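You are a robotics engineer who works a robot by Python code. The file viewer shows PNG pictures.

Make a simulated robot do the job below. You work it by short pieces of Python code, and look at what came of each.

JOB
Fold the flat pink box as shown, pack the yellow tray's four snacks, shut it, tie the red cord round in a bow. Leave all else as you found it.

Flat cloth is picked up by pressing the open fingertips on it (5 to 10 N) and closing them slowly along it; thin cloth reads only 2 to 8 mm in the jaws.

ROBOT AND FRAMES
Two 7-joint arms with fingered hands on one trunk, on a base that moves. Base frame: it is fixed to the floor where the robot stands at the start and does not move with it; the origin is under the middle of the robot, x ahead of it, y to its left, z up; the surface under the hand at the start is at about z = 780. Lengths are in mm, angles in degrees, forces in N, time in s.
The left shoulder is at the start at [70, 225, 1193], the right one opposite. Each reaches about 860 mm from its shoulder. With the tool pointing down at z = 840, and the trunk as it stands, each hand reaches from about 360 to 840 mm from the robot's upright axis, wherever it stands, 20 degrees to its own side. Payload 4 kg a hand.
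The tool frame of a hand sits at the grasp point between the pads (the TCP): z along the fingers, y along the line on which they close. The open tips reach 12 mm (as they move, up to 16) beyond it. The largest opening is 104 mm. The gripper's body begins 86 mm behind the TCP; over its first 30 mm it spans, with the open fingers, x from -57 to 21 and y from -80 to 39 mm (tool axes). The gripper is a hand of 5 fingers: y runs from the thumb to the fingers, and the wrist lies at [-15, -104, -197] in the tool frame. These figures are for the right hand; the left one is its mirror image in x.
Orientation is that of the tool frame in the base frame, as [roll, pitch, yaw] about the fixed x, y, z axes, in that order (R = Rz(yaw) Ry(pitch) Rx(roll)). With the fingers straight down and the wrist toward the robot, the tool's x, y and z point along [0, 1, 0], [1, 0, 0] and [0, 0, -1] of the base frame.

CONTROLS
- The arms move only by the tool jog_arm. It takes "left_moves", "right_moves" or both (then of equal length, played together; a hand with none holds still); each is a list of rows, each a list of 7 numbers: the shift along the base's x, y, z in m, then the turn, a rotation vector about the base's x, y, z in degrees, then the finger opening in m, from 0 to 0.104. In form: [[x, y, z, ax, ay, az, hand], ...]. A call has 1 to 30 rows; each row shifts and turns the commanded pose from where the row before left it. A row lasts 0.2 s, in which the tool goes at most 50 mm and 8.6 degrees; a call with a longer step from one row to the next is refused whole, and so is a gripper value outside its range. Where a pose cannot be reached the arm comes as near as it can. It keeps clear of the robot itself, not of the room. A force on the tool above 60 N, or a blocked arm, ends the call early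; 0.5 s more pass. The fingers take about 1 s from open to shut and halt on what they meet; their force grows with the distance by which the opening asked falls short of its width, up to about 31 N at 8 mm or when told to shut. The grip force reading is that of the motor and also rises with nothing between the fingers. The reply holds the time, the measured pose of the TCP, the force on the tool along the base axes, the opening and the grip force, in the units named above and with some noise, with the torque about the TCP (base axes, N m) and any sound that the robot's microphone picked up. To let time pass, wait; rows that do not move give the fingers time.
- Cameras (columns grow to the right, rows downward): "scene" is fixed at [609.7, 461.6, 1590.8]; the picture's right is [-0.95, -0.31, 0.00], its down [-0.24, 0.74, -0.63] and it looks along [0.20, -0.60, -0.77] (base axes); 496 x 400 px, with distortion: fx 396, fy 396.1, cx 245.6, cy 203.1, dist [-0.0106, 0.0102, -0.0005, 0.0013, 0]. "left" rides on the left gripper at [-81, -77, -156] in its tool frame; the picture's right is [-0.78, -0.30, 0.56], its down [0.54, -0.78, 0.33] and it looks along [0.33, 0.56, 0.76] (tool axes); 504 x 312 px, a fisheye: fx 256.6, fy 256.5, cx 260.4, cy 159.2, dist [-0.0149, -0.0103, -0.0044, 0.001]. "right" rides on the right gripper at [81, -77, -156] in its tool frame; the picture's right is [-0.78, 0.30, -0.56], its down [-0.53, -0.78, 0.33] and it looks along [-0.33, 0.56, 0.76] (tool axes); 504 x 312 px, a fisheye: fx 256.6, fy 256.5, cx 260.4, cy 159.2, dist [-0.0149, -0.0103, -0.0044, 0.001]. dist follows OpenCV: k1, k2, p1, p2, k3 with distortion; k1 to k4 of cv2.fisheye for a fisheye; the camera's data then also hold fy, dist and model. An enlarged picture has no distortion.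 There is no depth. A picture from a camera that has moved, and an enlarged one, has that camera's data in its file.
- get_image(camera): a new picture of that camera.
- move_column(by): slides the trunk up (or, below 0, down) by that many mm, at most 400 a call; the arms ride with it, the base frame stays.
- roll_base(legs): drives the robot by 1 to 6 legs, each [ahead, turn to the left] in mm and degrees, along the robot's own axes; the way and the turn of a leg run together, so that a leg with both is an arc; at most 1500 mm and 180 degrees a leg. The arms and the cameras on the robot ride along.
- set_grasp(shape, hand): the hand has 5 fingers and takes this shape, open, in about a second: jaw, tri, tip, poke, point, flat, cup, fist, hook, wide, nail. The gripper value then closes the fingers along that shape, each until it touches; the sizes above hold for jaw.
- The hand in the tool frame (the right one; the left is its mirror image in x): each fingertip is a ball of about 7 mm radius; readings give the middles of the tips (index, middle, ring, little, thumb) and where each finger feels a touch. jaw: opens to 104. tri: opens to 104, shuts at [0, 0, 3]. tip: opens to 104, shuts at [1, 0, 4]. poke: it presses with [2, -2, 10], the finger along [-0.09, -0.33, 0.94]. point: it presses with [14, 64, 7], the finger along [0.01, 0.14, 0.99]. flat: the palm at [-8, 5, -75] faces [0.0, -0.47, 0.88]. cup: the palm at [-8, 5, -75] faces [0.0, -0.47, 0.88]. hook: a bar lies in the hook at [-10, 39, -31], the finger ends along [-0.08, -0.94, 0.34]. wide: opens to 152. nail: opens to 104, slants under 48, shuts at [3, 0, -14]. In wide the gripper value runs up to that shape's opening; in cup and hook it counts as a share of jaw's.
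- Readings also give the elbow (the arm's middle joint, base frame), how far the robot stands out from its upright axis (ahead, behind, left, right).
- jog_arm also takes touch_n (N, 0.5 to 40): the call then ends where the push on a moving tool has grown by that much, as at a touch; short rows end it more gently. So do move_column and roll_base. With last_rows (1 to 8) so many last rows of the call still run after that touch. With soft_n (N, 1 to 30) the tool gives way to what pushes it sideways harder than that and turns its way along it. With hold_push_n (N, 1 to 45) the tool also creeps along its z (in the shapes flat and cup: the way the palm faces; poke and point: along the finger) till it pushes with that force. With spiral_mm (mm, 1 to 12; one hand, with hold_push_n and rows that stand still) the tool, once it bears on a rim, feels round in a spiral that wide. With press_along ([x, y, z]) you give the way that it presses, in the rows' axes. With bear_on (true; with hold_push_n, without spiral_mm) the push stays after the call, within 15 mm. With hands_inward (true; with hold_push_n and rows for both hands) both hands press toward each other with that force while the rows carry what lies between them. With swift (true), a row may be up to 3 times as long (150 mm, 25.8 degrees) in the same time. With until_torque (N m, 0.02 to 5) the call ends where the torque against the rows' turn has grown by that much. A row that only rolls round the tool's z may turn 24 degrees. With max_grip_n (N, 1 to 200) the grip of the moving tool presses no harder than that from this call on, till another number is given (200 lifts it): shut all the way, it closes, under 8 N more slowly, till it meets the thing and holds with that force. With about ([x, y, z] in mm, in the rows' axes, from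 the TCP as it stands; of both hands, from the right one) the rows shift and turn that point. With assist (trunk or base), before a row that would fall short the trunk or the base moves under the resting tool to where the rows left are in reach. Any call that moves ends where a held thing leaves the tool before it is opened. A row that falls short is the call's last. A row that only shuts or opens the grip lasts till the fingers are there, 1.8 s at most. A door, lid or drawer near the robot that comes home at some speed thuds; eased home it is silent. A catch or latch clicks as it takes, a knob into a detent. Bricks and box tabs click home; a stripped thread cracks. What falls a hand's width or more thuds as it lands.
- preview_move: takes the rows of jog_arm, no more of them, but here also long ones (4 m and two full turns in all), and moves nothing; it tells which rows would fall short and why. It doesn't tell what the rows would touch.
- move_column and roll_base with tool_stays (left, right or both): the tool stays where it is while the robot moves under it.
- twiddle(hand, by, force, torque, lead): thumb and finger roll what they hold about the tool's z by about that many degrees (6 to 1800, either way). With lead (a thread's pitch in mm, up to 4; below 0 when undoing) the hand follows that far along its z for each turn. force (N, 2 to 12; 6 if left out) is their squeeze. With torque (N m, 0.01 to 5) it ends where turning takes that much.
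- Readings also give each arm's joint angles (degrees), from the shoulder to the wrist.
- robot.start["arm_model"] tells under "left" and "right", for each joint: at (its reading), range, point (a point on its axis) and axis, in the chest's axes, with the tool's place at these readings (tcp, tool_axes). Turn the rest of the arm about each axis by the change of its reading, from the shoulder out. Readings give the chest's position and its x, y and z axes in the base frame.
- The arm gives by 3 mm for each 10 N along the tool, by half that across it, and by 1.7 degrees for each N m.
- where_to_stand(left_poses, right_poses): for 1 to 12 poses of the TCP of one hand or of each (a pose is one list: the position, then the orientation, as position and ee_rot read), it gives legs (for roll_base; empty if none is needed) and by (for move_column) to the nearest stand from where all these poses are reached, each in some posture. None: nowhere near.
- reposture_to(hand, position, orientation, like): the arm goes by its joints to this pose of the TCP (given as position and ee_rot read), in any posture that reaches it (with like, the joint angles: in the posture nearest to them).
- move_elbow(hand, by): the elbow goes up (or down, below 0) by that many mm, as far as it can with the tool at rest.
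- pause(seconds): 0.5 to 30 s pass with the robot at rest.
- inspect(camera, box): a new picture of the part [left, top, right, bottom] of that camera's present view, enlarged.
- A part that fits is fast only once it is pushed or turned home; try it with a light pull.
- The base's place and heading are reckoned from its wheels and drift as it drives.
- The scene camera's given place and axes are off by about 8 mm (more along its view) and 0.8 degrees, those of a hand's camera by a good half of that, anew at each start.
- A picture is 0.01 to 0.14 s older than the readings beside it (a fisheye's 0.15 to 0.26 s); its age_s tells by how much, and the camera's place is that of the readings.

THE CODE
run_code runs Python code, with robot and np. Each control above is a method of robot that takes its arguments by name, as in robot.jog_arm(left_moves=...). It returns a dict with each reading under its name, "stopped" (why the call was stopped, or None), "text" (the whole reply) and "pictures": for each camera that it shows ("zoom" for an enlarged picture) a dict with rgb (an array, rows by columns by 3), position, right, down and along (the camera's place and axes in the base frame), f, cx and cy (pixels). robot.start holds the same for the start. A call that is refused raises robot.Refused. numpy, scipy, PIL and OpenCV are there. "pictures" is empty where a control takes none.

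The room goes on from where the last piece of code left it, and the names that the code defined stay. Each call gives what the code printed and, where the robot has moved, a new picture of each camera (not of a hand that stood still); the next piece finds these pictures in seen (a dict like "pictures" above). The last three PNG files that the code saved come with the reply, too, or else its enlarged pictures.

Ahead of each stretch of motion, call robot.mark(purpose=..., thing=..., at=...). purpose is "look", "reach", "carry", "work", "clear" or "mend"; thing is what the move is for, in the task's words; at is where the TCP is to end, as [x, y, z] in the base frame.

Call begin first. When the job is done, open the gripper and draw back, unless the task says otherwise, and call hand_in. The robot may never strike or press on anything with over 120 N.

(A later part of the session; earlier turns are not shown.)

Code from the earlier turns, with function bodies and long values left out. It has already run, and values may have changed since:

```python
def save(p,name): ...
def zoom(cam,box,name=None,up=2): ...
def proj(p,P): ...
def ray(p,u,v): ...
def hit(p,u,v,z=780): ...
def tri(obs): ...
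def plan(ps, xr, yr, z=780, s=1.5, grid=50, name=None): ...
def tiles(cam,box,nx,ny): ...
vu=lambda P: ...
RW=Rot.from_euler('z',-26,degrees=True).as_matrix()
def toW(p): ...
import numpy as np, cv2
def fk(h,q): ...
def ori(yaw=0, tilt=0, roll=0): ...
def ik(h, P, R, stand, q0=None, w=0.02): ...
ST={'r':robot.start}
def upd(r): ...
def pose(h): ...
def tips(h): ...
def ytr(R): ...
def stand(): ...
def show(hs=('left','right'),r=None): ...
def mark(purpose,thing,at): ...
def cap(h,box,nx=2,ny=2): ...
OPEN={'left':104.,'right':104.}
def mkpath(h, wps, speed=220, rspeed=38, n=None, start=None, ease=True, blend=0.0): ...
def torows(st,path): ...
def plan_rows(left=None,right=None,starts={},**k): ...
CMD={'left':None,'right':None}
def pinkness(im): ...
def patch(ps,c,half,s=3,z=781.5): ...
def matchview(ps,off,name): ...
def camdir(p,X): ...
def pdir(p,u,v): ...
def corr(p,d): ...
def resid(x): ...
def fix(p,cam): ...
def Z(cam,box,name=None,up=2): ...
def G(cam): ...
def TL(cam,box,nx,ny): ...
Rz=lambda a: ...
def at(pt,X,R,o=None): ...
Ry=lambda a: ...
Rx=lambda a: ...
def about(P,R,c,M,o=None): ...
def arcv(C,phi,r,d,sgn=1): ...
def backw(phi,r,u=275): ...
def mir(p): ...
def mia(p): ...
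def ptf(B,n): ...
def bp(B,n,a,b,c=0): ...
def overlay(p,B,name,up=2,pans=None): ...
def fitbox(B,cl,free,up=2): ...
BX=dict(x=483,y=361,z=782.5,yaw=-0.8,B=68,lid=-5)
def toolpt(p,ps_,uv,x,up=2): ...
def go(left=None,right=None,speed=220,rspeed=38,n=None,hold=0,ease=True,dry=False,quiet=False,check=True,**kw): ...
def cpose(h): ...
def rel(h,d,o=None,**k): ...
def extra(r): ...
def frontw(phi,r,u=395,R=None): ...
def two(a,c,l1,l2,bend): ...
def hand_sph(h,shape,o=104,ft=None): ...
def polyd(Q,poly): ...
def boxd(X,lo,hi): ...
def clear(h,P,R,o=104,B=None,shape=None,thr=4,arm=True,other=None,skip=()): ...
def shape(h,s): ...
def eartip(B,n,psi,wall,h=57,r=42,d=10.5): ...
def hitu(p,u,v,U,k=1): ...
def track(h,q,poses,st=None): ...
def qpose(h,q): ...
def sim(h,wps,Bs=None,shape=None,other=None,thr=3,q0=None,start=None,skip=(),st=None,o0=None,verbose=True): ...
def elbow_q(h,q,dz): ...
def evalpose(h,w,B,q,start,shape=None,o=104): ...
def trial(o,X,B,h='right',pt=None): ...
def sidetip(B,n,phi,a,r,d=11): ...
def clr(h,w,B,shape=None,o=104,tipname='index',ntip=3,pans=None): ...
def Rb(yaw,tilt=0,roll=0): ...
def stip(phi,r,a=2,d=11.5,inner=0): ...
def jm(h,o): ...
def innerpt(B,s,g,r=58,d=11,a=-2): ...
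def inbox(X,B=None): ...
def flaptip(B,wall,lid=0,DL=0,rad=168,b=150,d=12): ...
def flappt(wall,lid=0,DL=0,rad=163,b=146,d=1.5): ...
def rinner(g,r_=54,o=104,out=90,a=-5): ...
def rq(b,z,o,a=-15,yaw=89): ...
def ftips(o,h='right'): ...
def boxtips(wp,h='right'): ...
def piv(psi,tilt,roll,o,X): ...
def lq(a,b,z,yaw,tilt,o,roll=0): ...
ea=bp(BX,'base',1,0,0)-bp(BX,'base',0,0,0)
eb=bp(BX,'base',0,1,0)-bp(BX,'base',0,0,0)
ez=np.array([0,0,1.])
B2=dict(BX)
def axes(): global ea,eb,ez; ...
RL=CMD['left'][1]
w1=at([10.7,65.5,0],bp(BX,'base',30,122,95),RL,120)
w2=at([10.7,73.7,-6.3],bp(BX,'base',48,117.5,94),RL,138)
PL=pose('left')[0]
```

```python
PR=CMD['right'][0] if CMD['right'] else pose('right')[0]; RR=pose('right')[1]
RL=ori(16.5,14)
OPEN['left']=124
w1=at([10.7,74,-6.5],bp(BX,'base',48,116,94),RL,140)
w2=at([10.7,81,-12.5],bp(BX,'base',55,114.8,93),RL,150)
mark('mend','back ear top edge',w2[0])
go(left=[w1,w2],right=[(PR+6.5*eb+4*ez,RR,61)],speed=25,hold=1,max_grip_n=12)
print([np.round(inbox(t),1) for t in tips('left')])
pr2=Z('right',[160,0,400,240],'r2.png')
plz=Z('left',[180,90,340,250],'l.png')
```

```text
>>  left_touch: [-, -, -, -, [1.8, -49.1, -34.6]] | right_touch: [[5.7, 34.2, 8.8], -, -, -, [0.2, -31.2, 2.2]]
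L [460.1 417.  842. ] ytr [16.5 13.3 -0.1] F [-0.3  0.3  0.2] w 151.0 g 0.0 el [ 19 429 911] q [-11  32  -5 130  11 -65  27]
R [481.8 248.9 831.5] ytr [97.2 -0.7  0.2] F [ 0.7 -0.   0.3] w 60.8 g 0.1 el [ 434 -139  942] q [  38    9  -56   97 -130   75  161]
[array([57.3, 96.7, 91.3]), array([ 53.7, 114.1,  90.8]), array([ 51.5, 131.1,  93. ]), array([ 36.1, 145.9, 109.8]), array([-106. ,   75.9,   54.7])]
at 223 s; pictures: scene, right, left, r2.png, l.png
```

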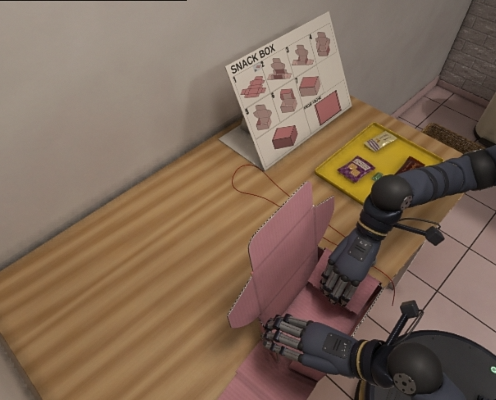

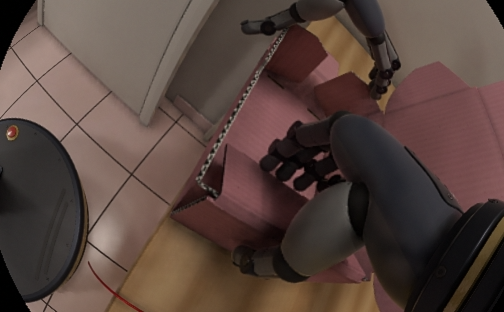

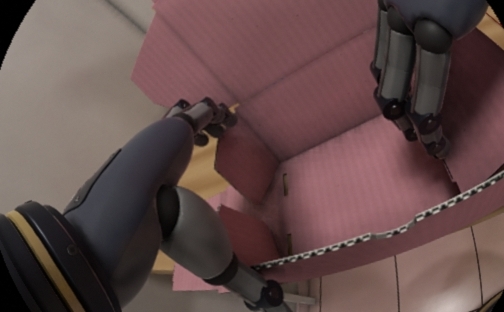

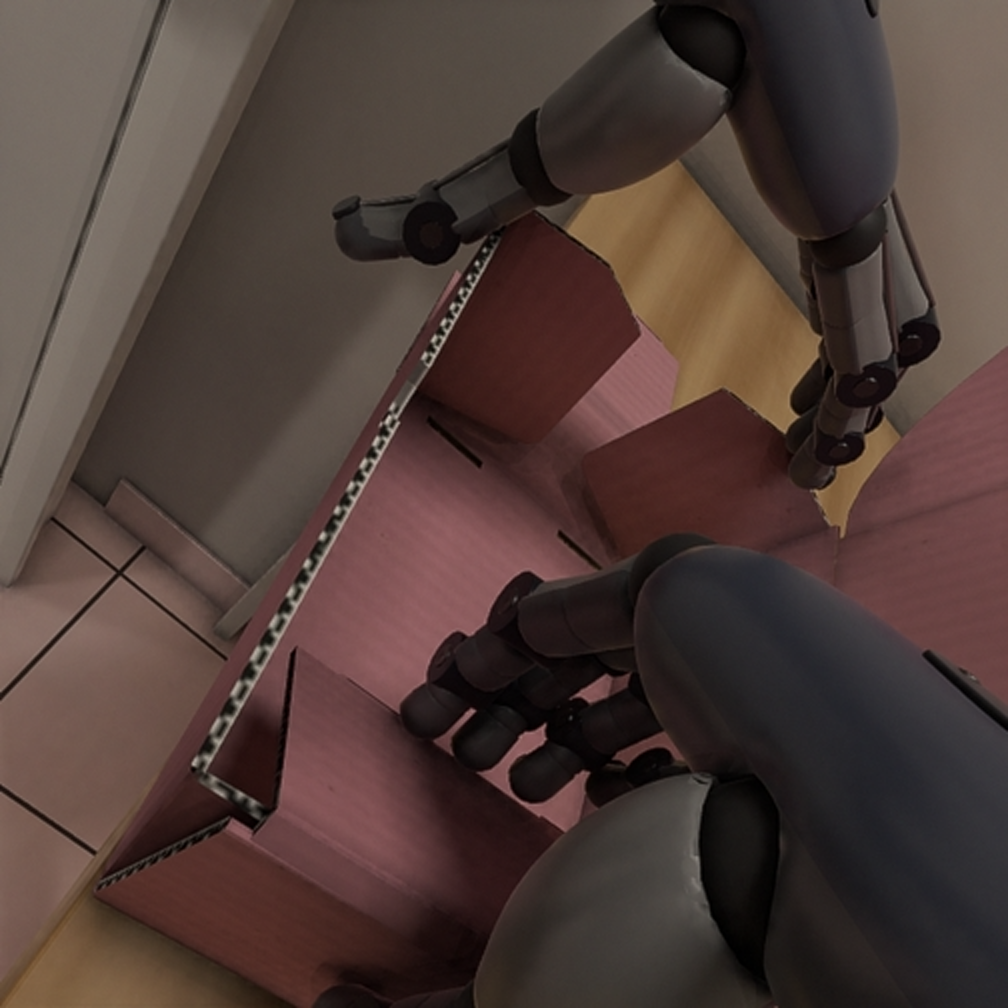

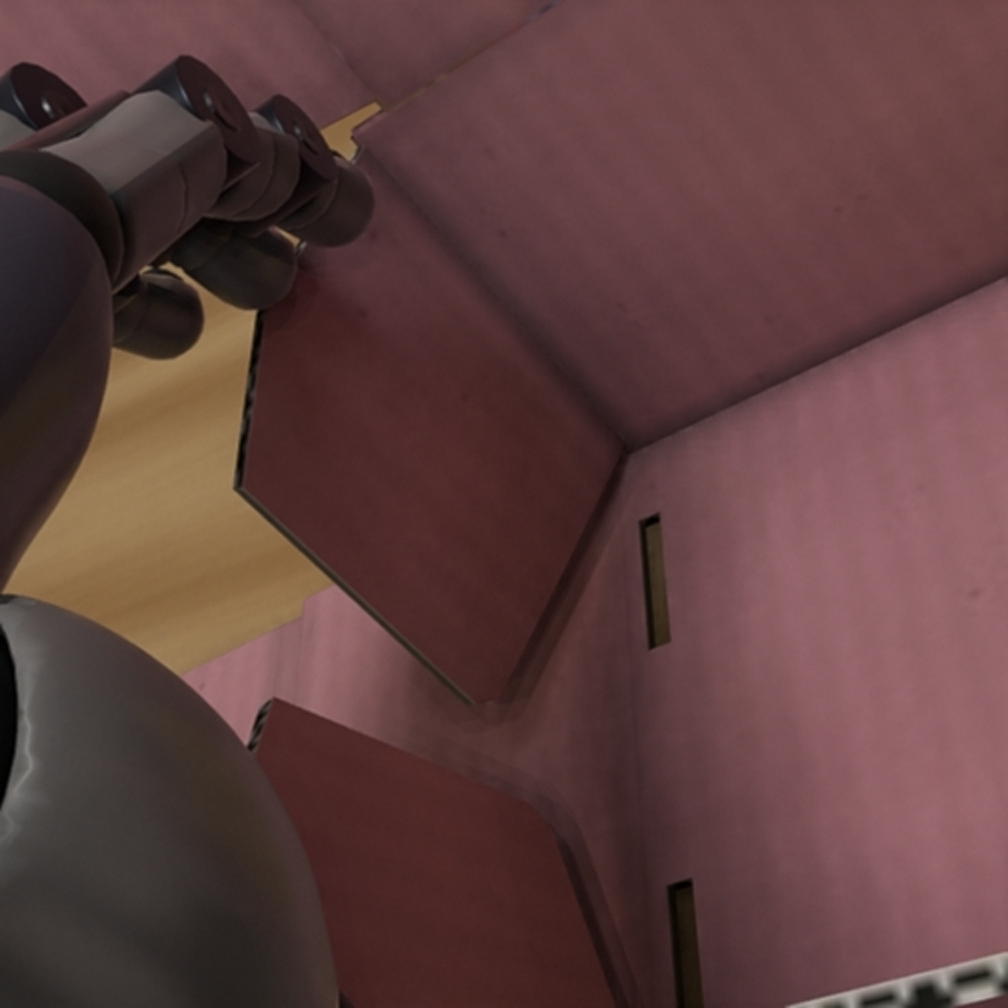

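```python
def rowsW(ds,o):
    return [[*(RW@np.array(d,float)/1000),0,0,0,o/1000] for d in ds]
mark('work','back wall upright',pose('left')[0]-14*ea-7*ez)
ds=[-1*ea-1.5*ez]*2+[0*ea]*2+[-2*ea-0.6*ez]*7+[0*ea]*2
r=upd(robot.jog_arm(left_moves=rowsW(ds,150),hold_push_n=5)); CMD['left']=None; extra(r); show()
print([np.round(inbox(t),1) for t in tips('left')])
pr2=Z('right',[160,0,400,240],'r2.png')
pz3=Z('scene',[300,240,390,330],'z3.png')
```

```text
>>  left_touch: [-, [12.0, 86.3, -4.6], -, -, -] | right_touch: [[6.3, 29.5, 9.7], -, -, -, [-0.3, -28.9, 2.6]] | Lmean [-1.18  0.65  5.54] | Rmean [-0.11 -0.22  0.63]
L [445.4 417.3 834.6] ytr [16.6 14.7  0. ] F [-2.   0.8  6.1] w 151.3 g 0.0 el [  0 423 919] q [-16  31  -4 131   8 -61  27]
R [481.4 248.7 831.7] ytr [97.2 -0.6  0.2] F [-1.2 -0.5  1.1] w 55.4 g 0.9 el [ 434 -139  942] q [  38    9  -56   97 -130   75  161]
[array([42. , 98.7, 85.8]), array([ 39. , 116.5,  84.4]), array([ 36.1, 133.1,  87.5]), array([ 21.2, 147.8, 105.7]), array([-117.8,   78.2,   45.2])]
at 226 s; pictures: scene, right, left, r2.png, z3.png
```

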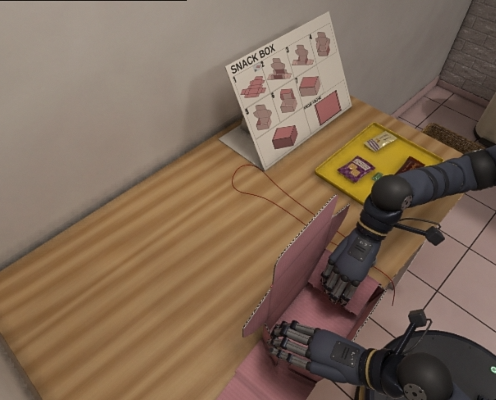

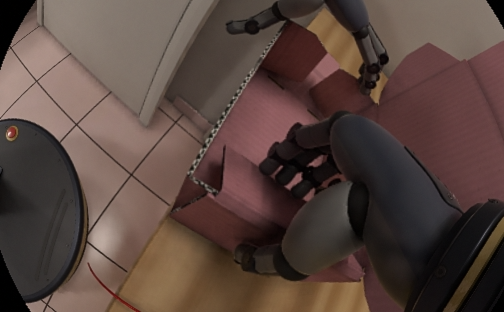

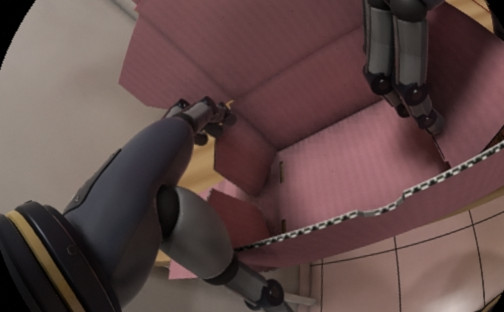

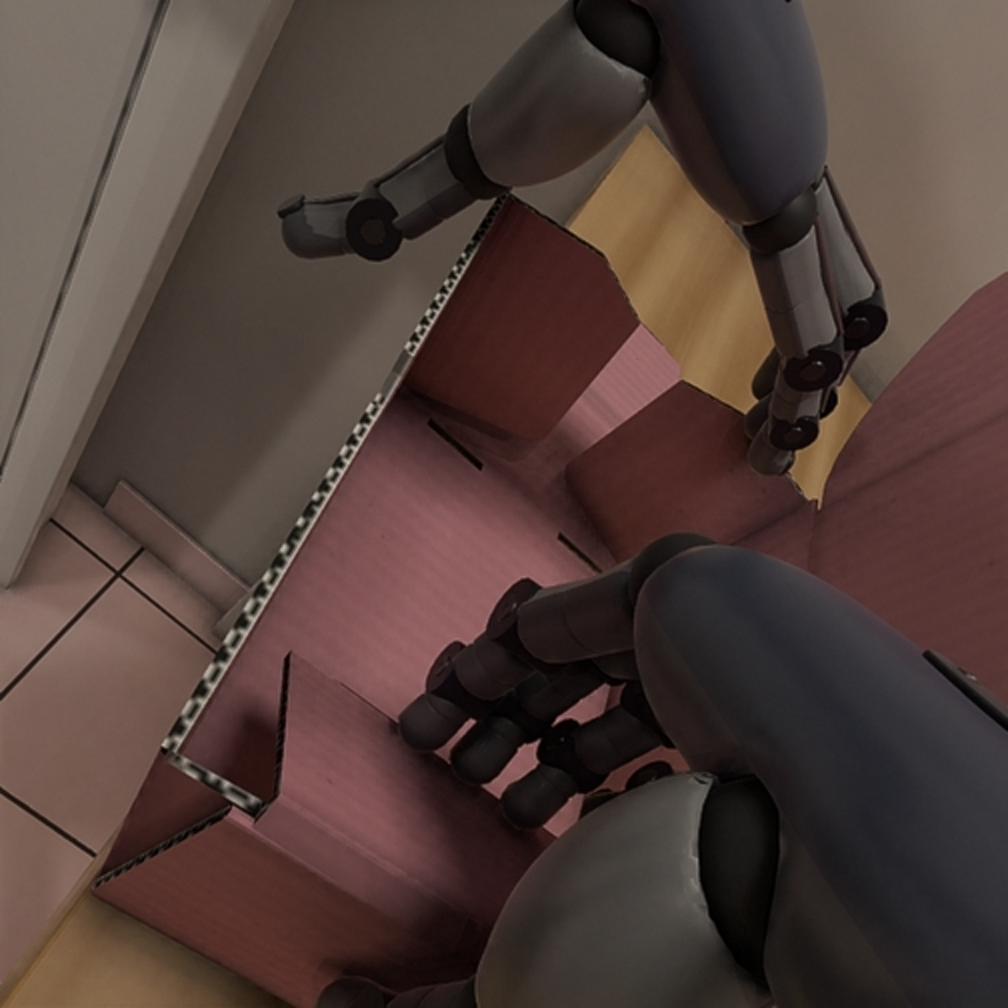

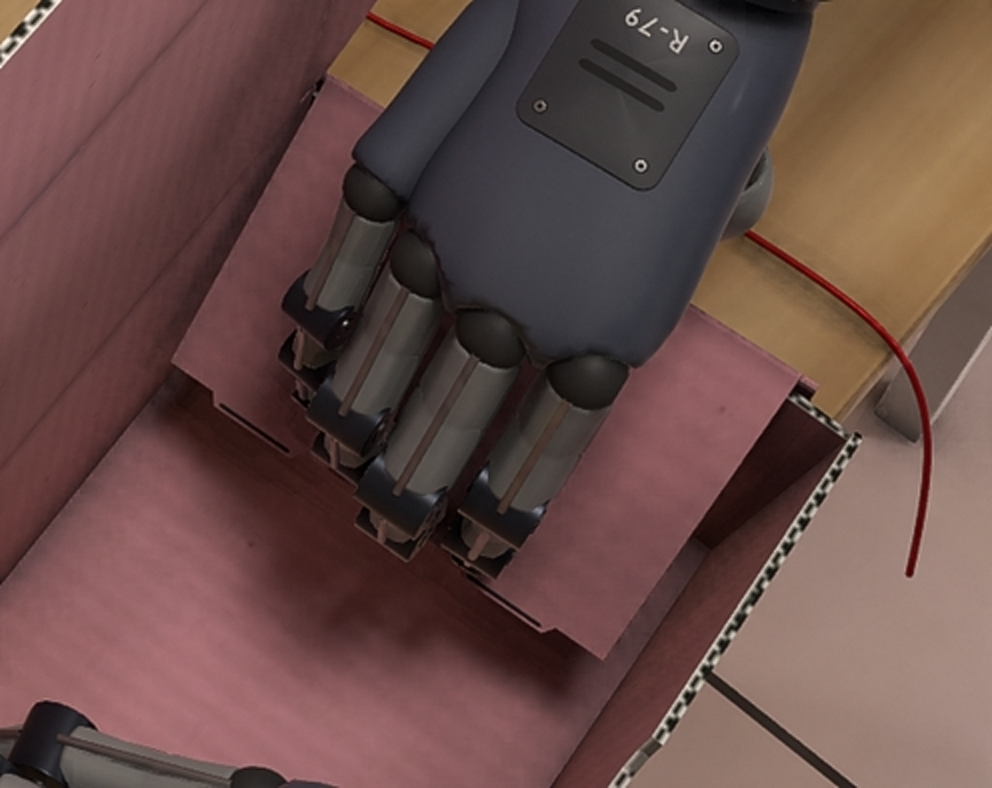

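```python
PL,RL=pose('left'); fc=PL+RL@np.array([11,81.5,-12.])
OPEN['left']=150
wps=[at([11,77.5,-8.7],fc,ori(16.6,20),143),at([11,73.3,-5.7],fc,ori(16.6,25.5),136)]
sim('left',wps,BX,'jaw')
mark('work','front wall upright',wps[-1][0])
r=go(left=wps,speed=12,rspeed=6,hold=2,hold_push_n=6)
print([np.round(inbox(t),1) for t in tips('left')])
pr2=Z('right',[160,0,400,240],'r2.png')
pz3=Z('scene',[300,240,390,330],'z3.png')
```

```text
0 [451 419 832] q [-19  30  -3 130   5 -53  27] el [-15 407 915]  middle-BL -2
  1 [457 421 830] q [-21  27  -2 129   0 -44  28] el [-25 391 913]  thumb-F 0, middle-BL -1
  >>  left_touch: [-, [13.2, 82.3, -0.2], -, -, -] | right_touch: [[6.1, 30.5, 8.7], -, -, -, [0.2, -30.1, 3.0]] | Lmean [-0.99  0.04  4.68] | Rmean [ 0.   -0.17  0.64]
L [457. 419. 826.] ytr [16.5 25.3  0.1] F [-0.7  1.   4.4] w 131.9 g 1.8 el [-23 393 913] q [-22  27  -2 128   0 -44  27]
[array([39.6, 97.3, 80. ]), array([ 41.2, 116. ,  83. ]), array([ 34.5, 130.9,  83. ]), array([ 20.9, 143.4,  97.9]), array([-88.4,  82. ,  18.3])]
at 229 s; pictures: scene, left, r2.png, z3.png
```

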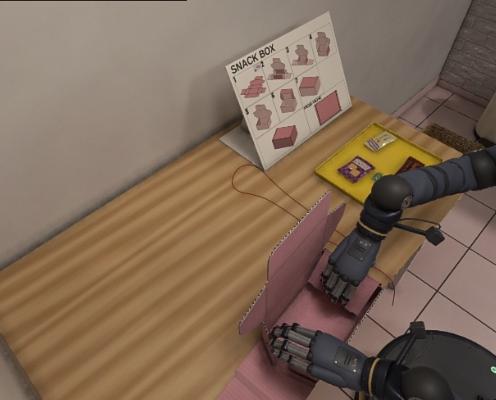

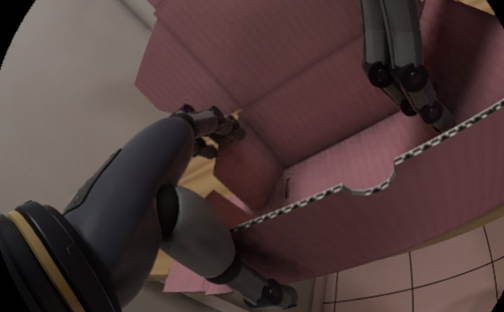

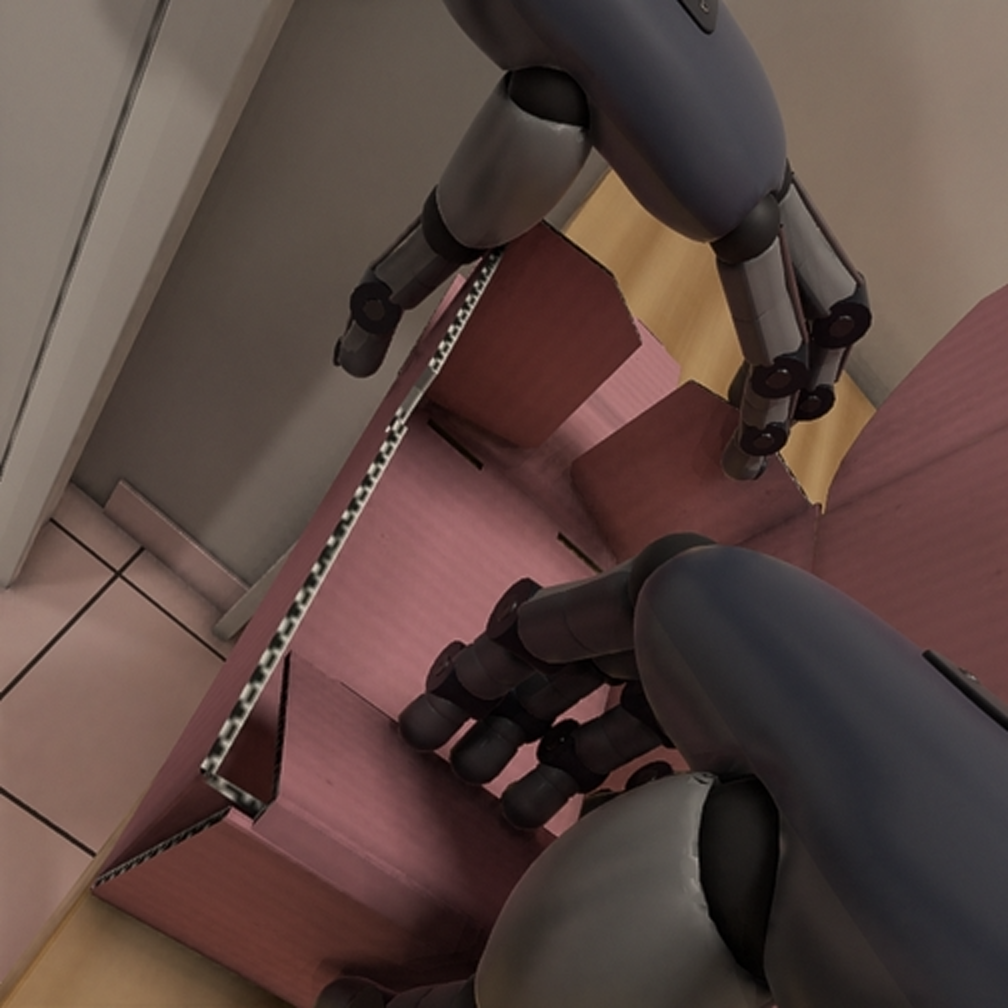

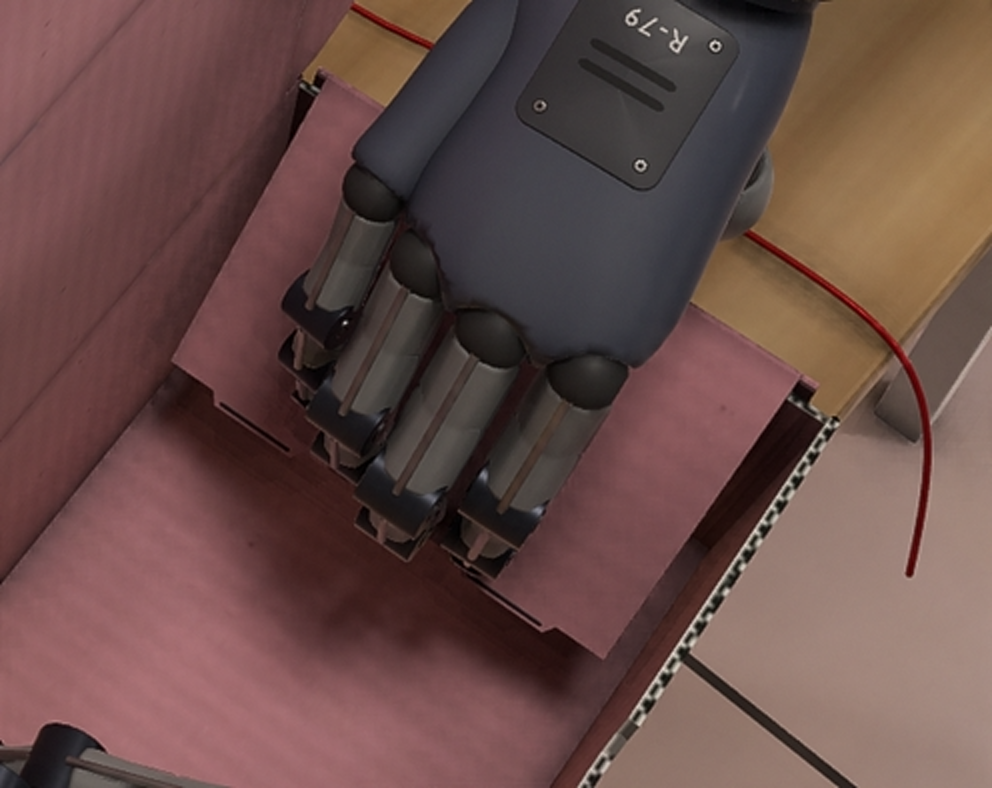

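```python
B2=dict(BX); B2['F']=86; B2['B']=87; B2['IR']=135
cl=[(pr2,(455,444),'base',(-35.3,102)),(pr2,(822,510),'B',(150.5,105.3)),
    (pr2,(212,768),'F',(-150.5,-105.3)),(pr2,(229,808),'SR',(-68.5,-192)),(pz3,(828,420),'F',(-150.5,-105.3)),(pz3,(173,362),'IR',(62,-279.5)),(pz3,(603,658),'IR',(-62,-279.5)),(pz3,(303,80),'B',(150.5,-105.3))]
fitbox(B2,cl,['x','y','yaw','F','SR','IR','B']); BX.update(B2); axes()
print(np.round(inbox(pose('right')[0]),1),[np.round(inbox(t),1) for t in tips('right')])
OPEN['right']=56
wps=[rq(-85,47,46,-18,90),rq(-91,44,32,-17,90),rq(-97,41,19,-16,90),rq(-101,40,10,-16,90)]
mark('work','right inner wall',wps[-1][0])
r=go(right=wps,speed=12,rspeed=6,hold=3,max_grip_n=10)
print([np.round(inbox(t),1) for t in tips('right')])
pr=Z('right',[165,115,285,235],'r.png')
pz3=Z('scene',[300,240,390,330],'z3.png')
```

```text
{'x': 492.3, 'y': 330.5, 'yaw': 5.3, 'F': 86.1, 'SR': 89.1, 'IR': 135.0, 'B': 88.1} res [1.3 2.6 1.2 1.8 1.9 2.3 0.7 2.2]
[-18.3 -80.5  48.7] [array([-25.9, -45.1,  44.8]), array([ -8.3, -44.8,  44.3]), array([  8.9, -49.5,  48.5]), array([ 23.1, -48. ,  60.2]), array([ -17.6, -117.5,   46.7])]
  >> stopped in row 12 (left hand): the held thing left the tool; the commanded pose is now the measured one left_touch: [-, [13.0, 80.8, -0.3], -, -, -] | right_touch: [[5.7, 9.0, 3.0], [-10.9, 7.8, 3.7], [-27.0, 8.1, 1.1], -, [-0.3, -5.6, 0.7]]
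R [485.5 230.8 823.1] ytr [95.4  0.   0.1] F [0.1 1.5 0.5] w 19.3 g 10.3 el [ 426 -158  935] q [  36   12  -55  100 -131   74  161]
[array([-22.7, -84.5,  37. ]), array([ -5.6, -84.7,  36.8]), array([ 11.7, -84.8,  39.4]), array([ 25.9, -85.8,  52.4]), array([ -16.3, -110.4,   38.5])]
at 232 s; pictures: scene, right, r.png, z3.png
```

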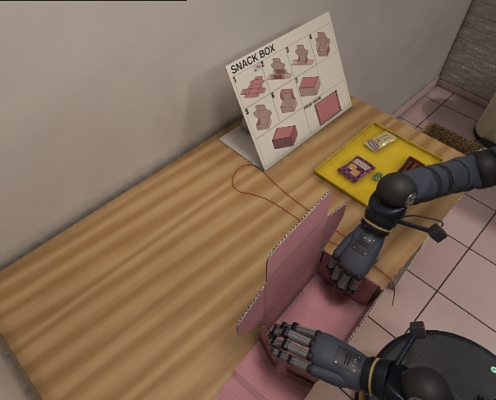

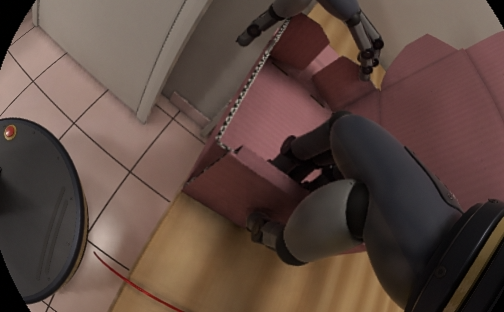

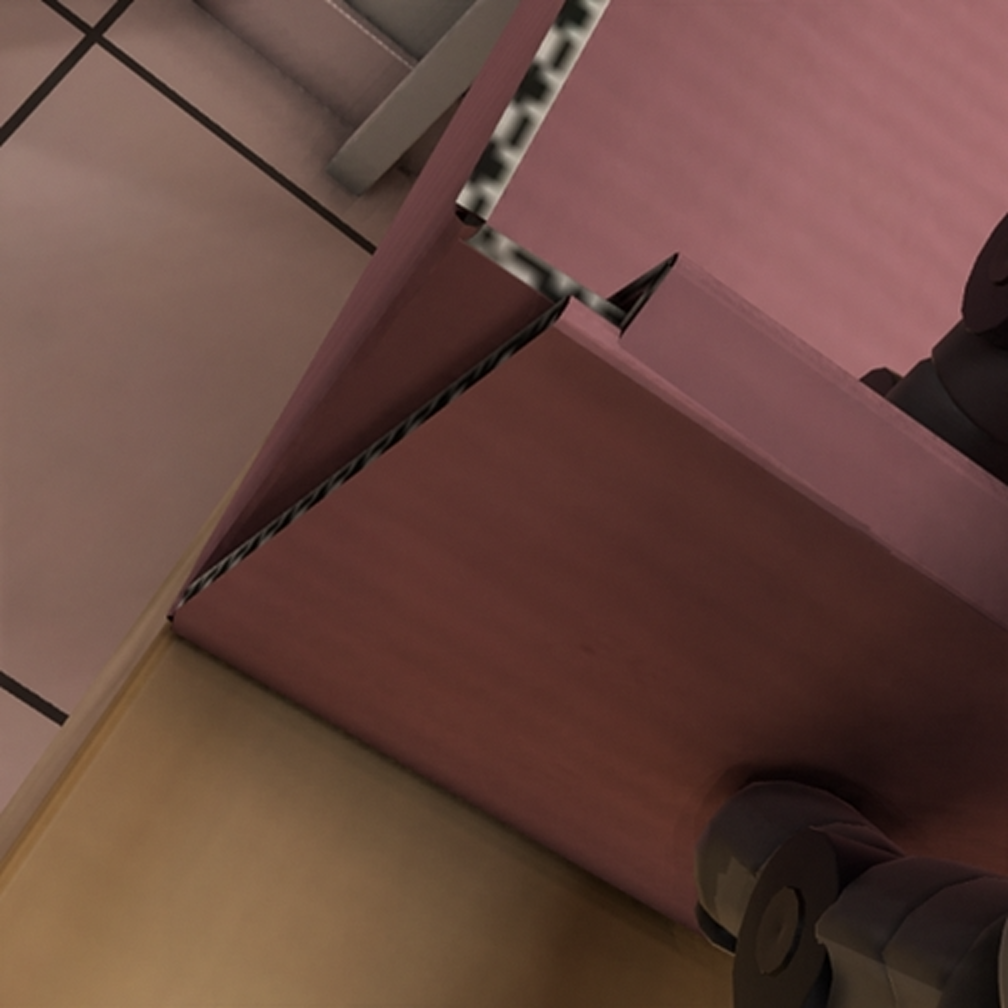

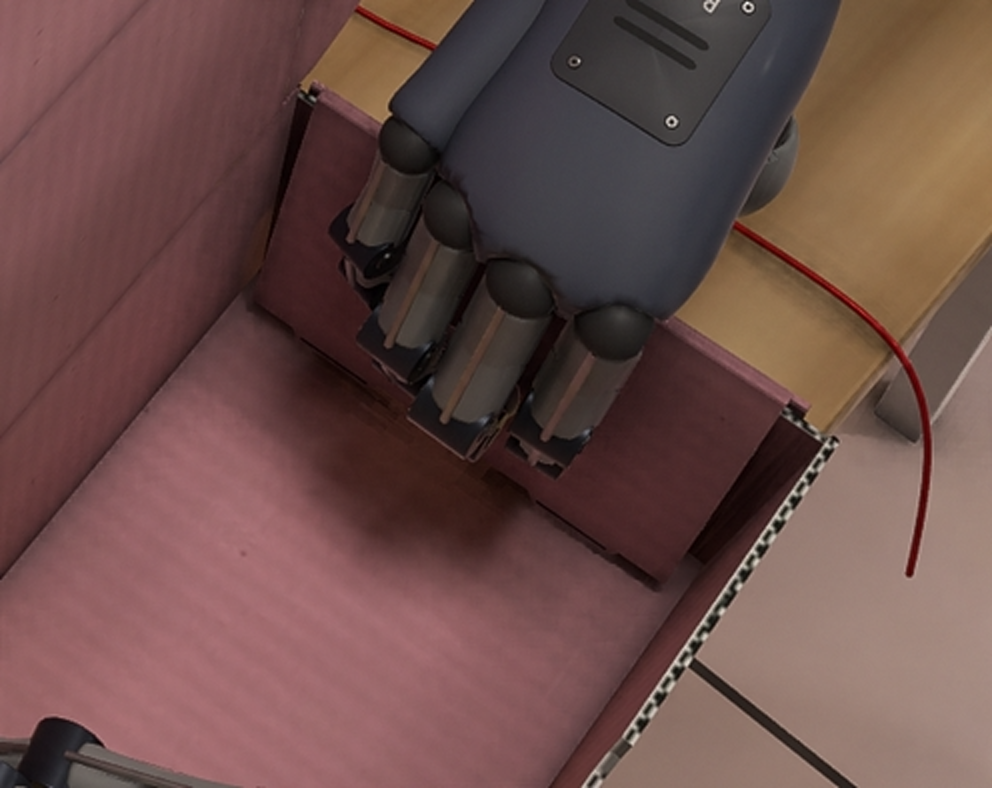

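```python
pz4=Z('scene',[315,270,345,300],'z.png')
pz5=Z('scene',[340,290,375,315],'z2.png')
pr2=Z('right',[160,0,400,240],'r2.png')
show(); print(ST['r']['left_fingertips'])
```

```text
L [457.4 419.2 826.4] ytr [16.5 25.5  0.1] F [0.9 0.9 2.8] w 135.1 g 0.1 el [-23 393 913] q [-22  27  -2 128  -1 -44  27]
R [485.5 230.8 823.1] ytr [95.4  0.   0.1] F [0.1 1.5 0.5] w 19.3 g 10.3 el [ 426 -158  935] q [  36   12  -55  100 -131   74  161]
[[-5.5, 75.2, -7.4], [11.0, 77.8, -7.0], [27.0, 74.3, -9.7], [43.8, 70.9, -29.5], [0.2, -75.6, -8.3]]
at 232 s; pictures: z.png, z2.png, r2.png
```

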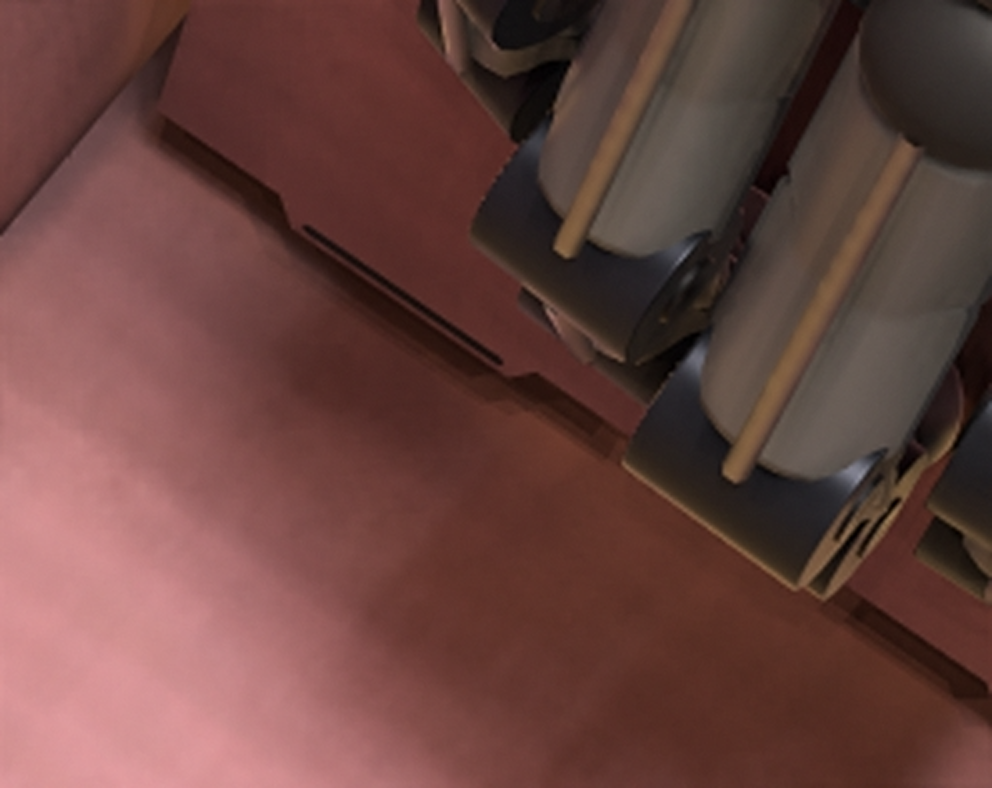

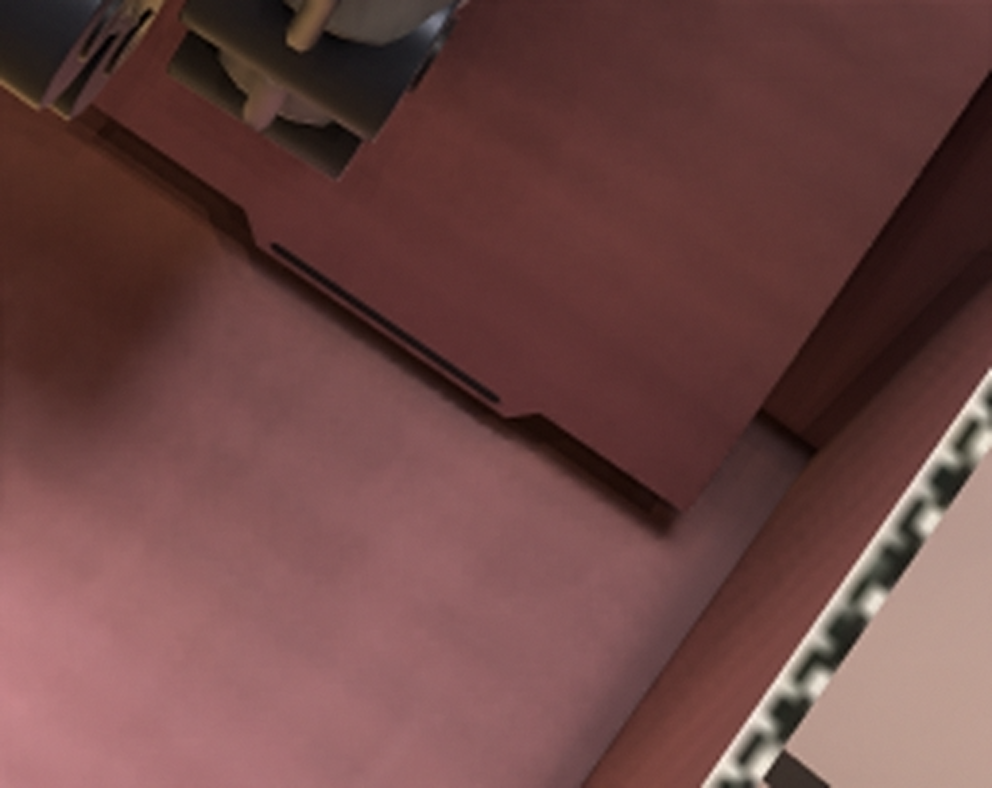

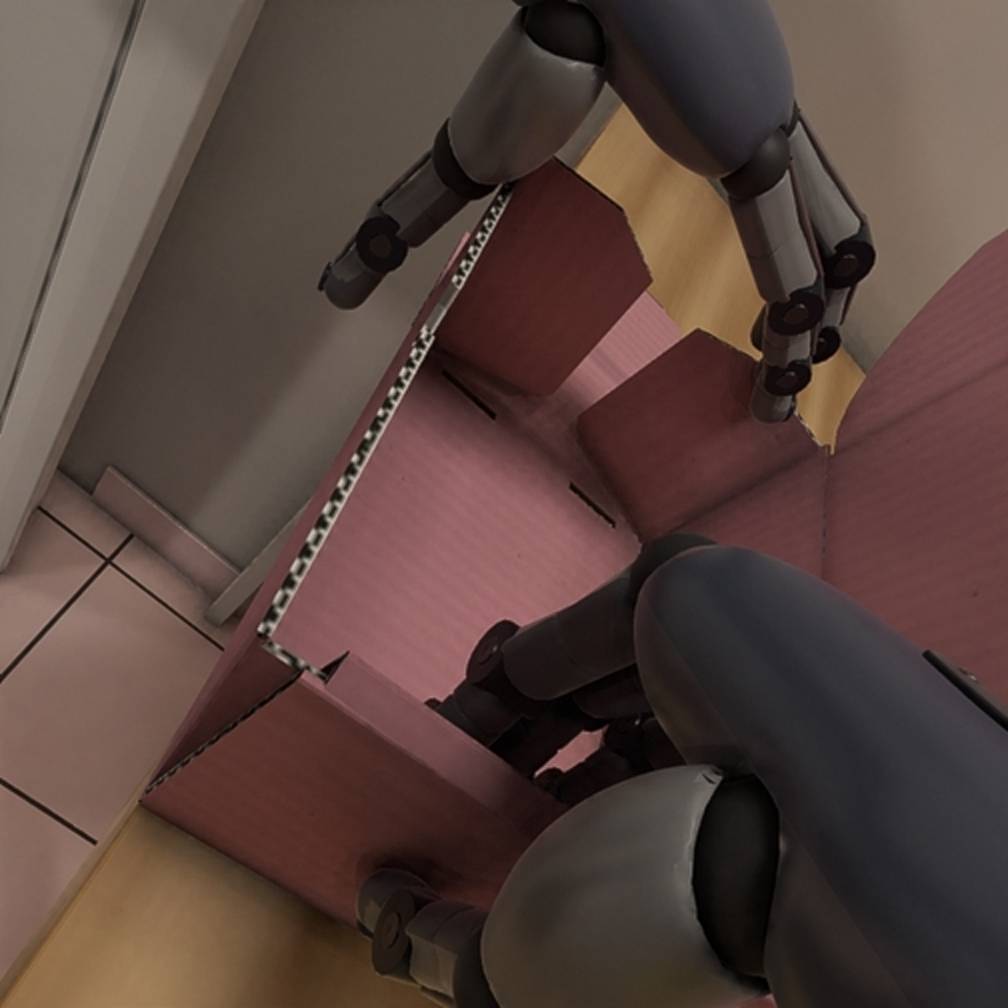

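```python
PR,RR=pose('right'); OPEN['right']=14
r=go(right=[(PR-2*eb,RR,0)],speed=12,hold=4,max_grip_n=28)
print([l for l in r['text'].split('\n') if 'sound' in l or 'click' in l])
print([np.round(inbox(t),1) for t in tips('right')])
pr=Z('right',[165,115,285,235],'r.png')
pz5=Z('scene',[340,285,385,315],'z2.png')
```

```text
>>  left_touch: [-, [13.6, 78.7, 0.7], -, -, [0.7, -33.0, -55.8]] | right_touch: [[6.6, 6.3, 2.6], [-10.8, 6.2, 1.7], [-27.1, 6.4, -1.0], [-42.1, 6.3, -12.7], [0.0, -2.7, -0.3]] | Lmean [0.34 0.06 4.47] | Rmean [-0.33 -1.22  0.33]
R [485.7 227.2 823.6] ytr [95.5  0.   0.1] F [ 1.1 -1.1 -0.7] w 12.9 g 27.8 el [ 428 -162  936] q [  36   12  -55  100 -130   74  161]
[]
[array([-23.4, -92.2,  37.5]), array([ -4.2, -91.2,  39.1]), array([ 10.9, -91.6,  41.7]), array([ 26.3, -91.2,  52.9]), array([ -16.6, -110.1,   40.6])]
at 233 s; pictures: scene, right, r.png, z2.png
```

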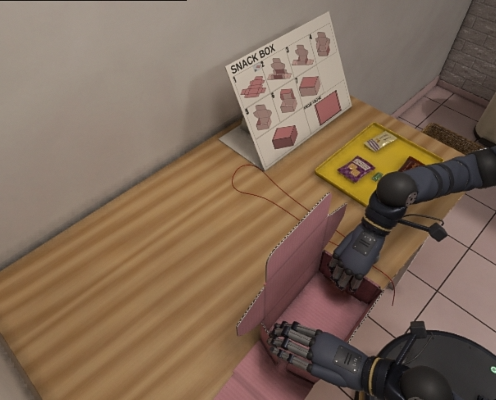

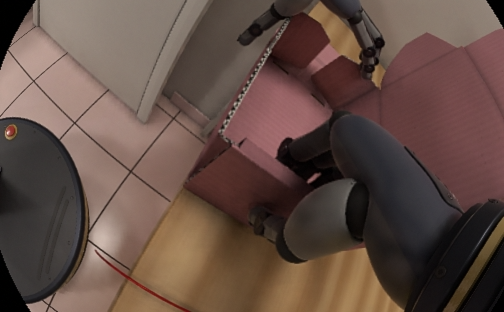

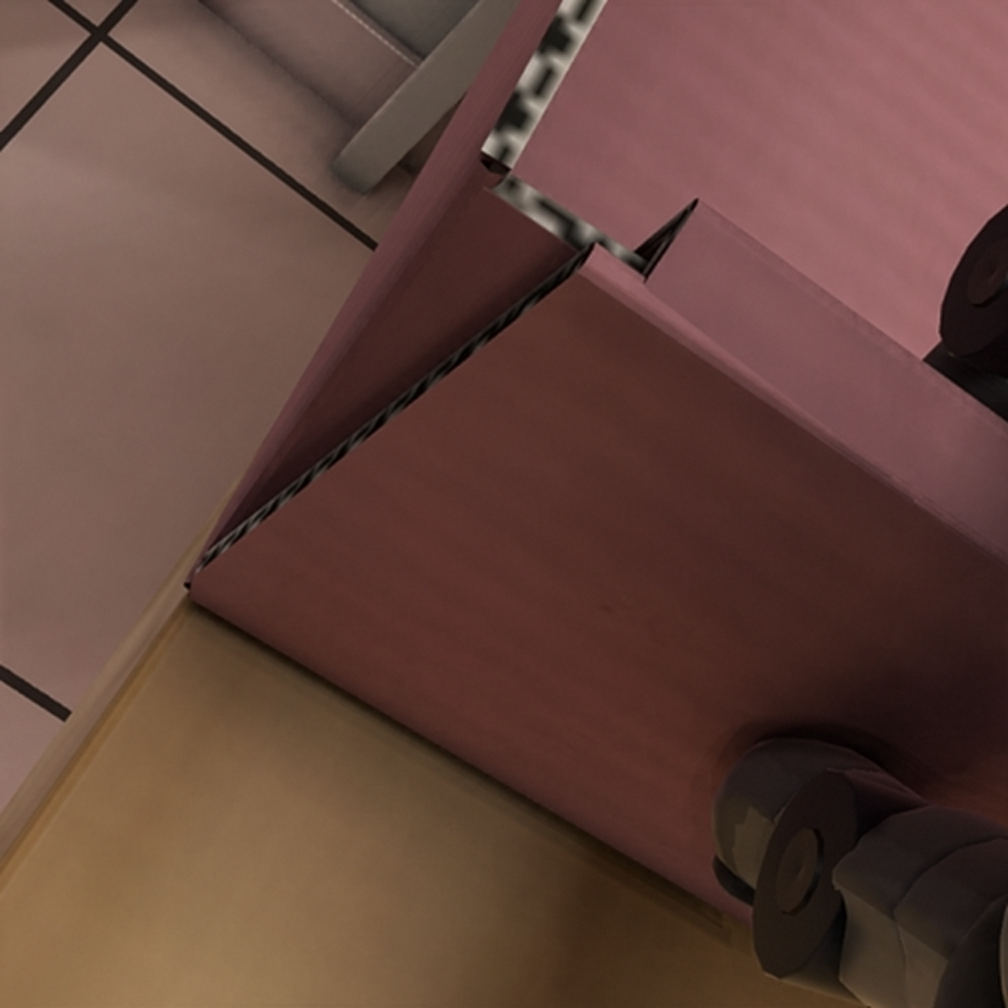

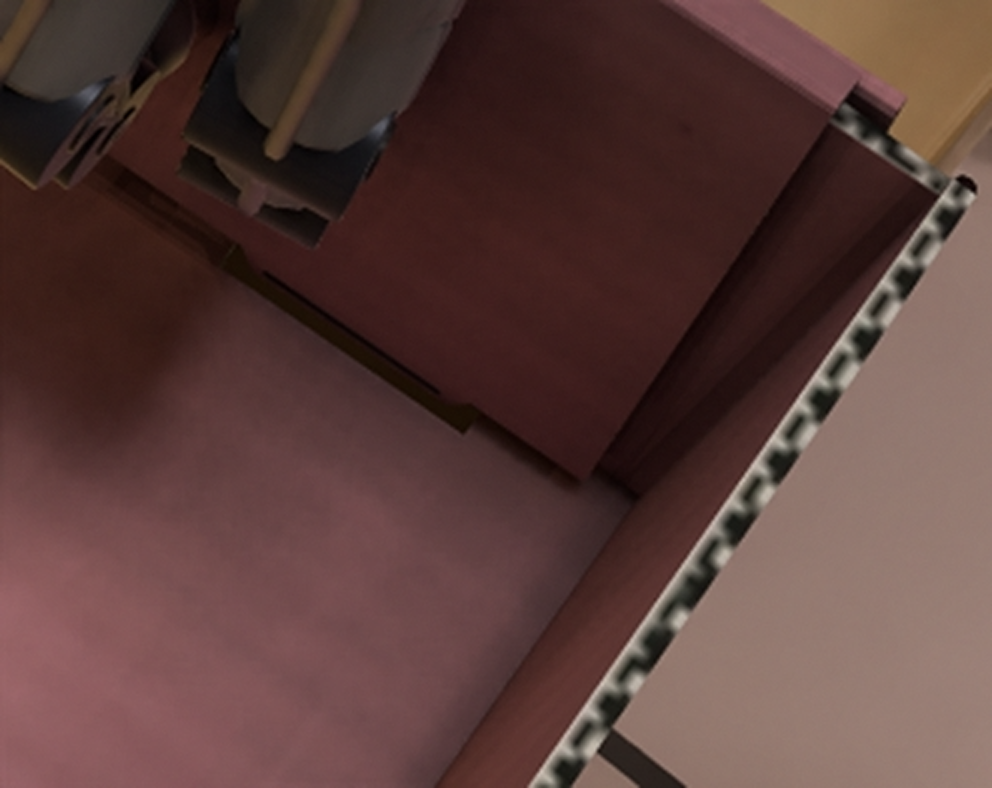

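```python
PR,RR=pose('right')
R2=ori(95.4,-7)
mark('work','right inner wall tabs',PR-8*ez)
r=go(right=[(PR-9*ez-1.5*eb,R2,0)],speed=6,rspeed=5,hold=1,max_grip_n=20,touch_n=30)
print([l for l in r['text'].split('\n') if 'sound' in l or 'click' in l])
print([np.round(inbox(t),1) for t in tips('right')])
pr=Z('right',[165,115,285,235],'r.png')
pz5=Z('scene',[340,285,385,315],'z2.png')
```

```text
>>  left_touch: [-, [12.5, 78.7, 0.6], -, -, -] | right_touch: [[7.7, 4.9, 3.1], [-10.7, 5.3, 3.7], [-26.6, 4.0, 0.9], -, [0.4, -4.9, 1.1]]
R [486.8 229.3 821. ] ytr [95.3 -6.3 -0.2] F [ 2.7  3.2 11.7] w 9.7 g 19.8 el [ 438 -141  942] q [  39   10  -57   97 -133   79  164]
[]
[array([-21.7, -91.3,  33.5]), array([ -4.6, -91.1,  35. ]), array([ 12.2, -90.7,  38.7]), array([ 27.2, -89. ,  50.1]), array([ -14.8, -110.5,   37.3])]
at 236 s; pictures: scene, right, r.png, z2.png
```

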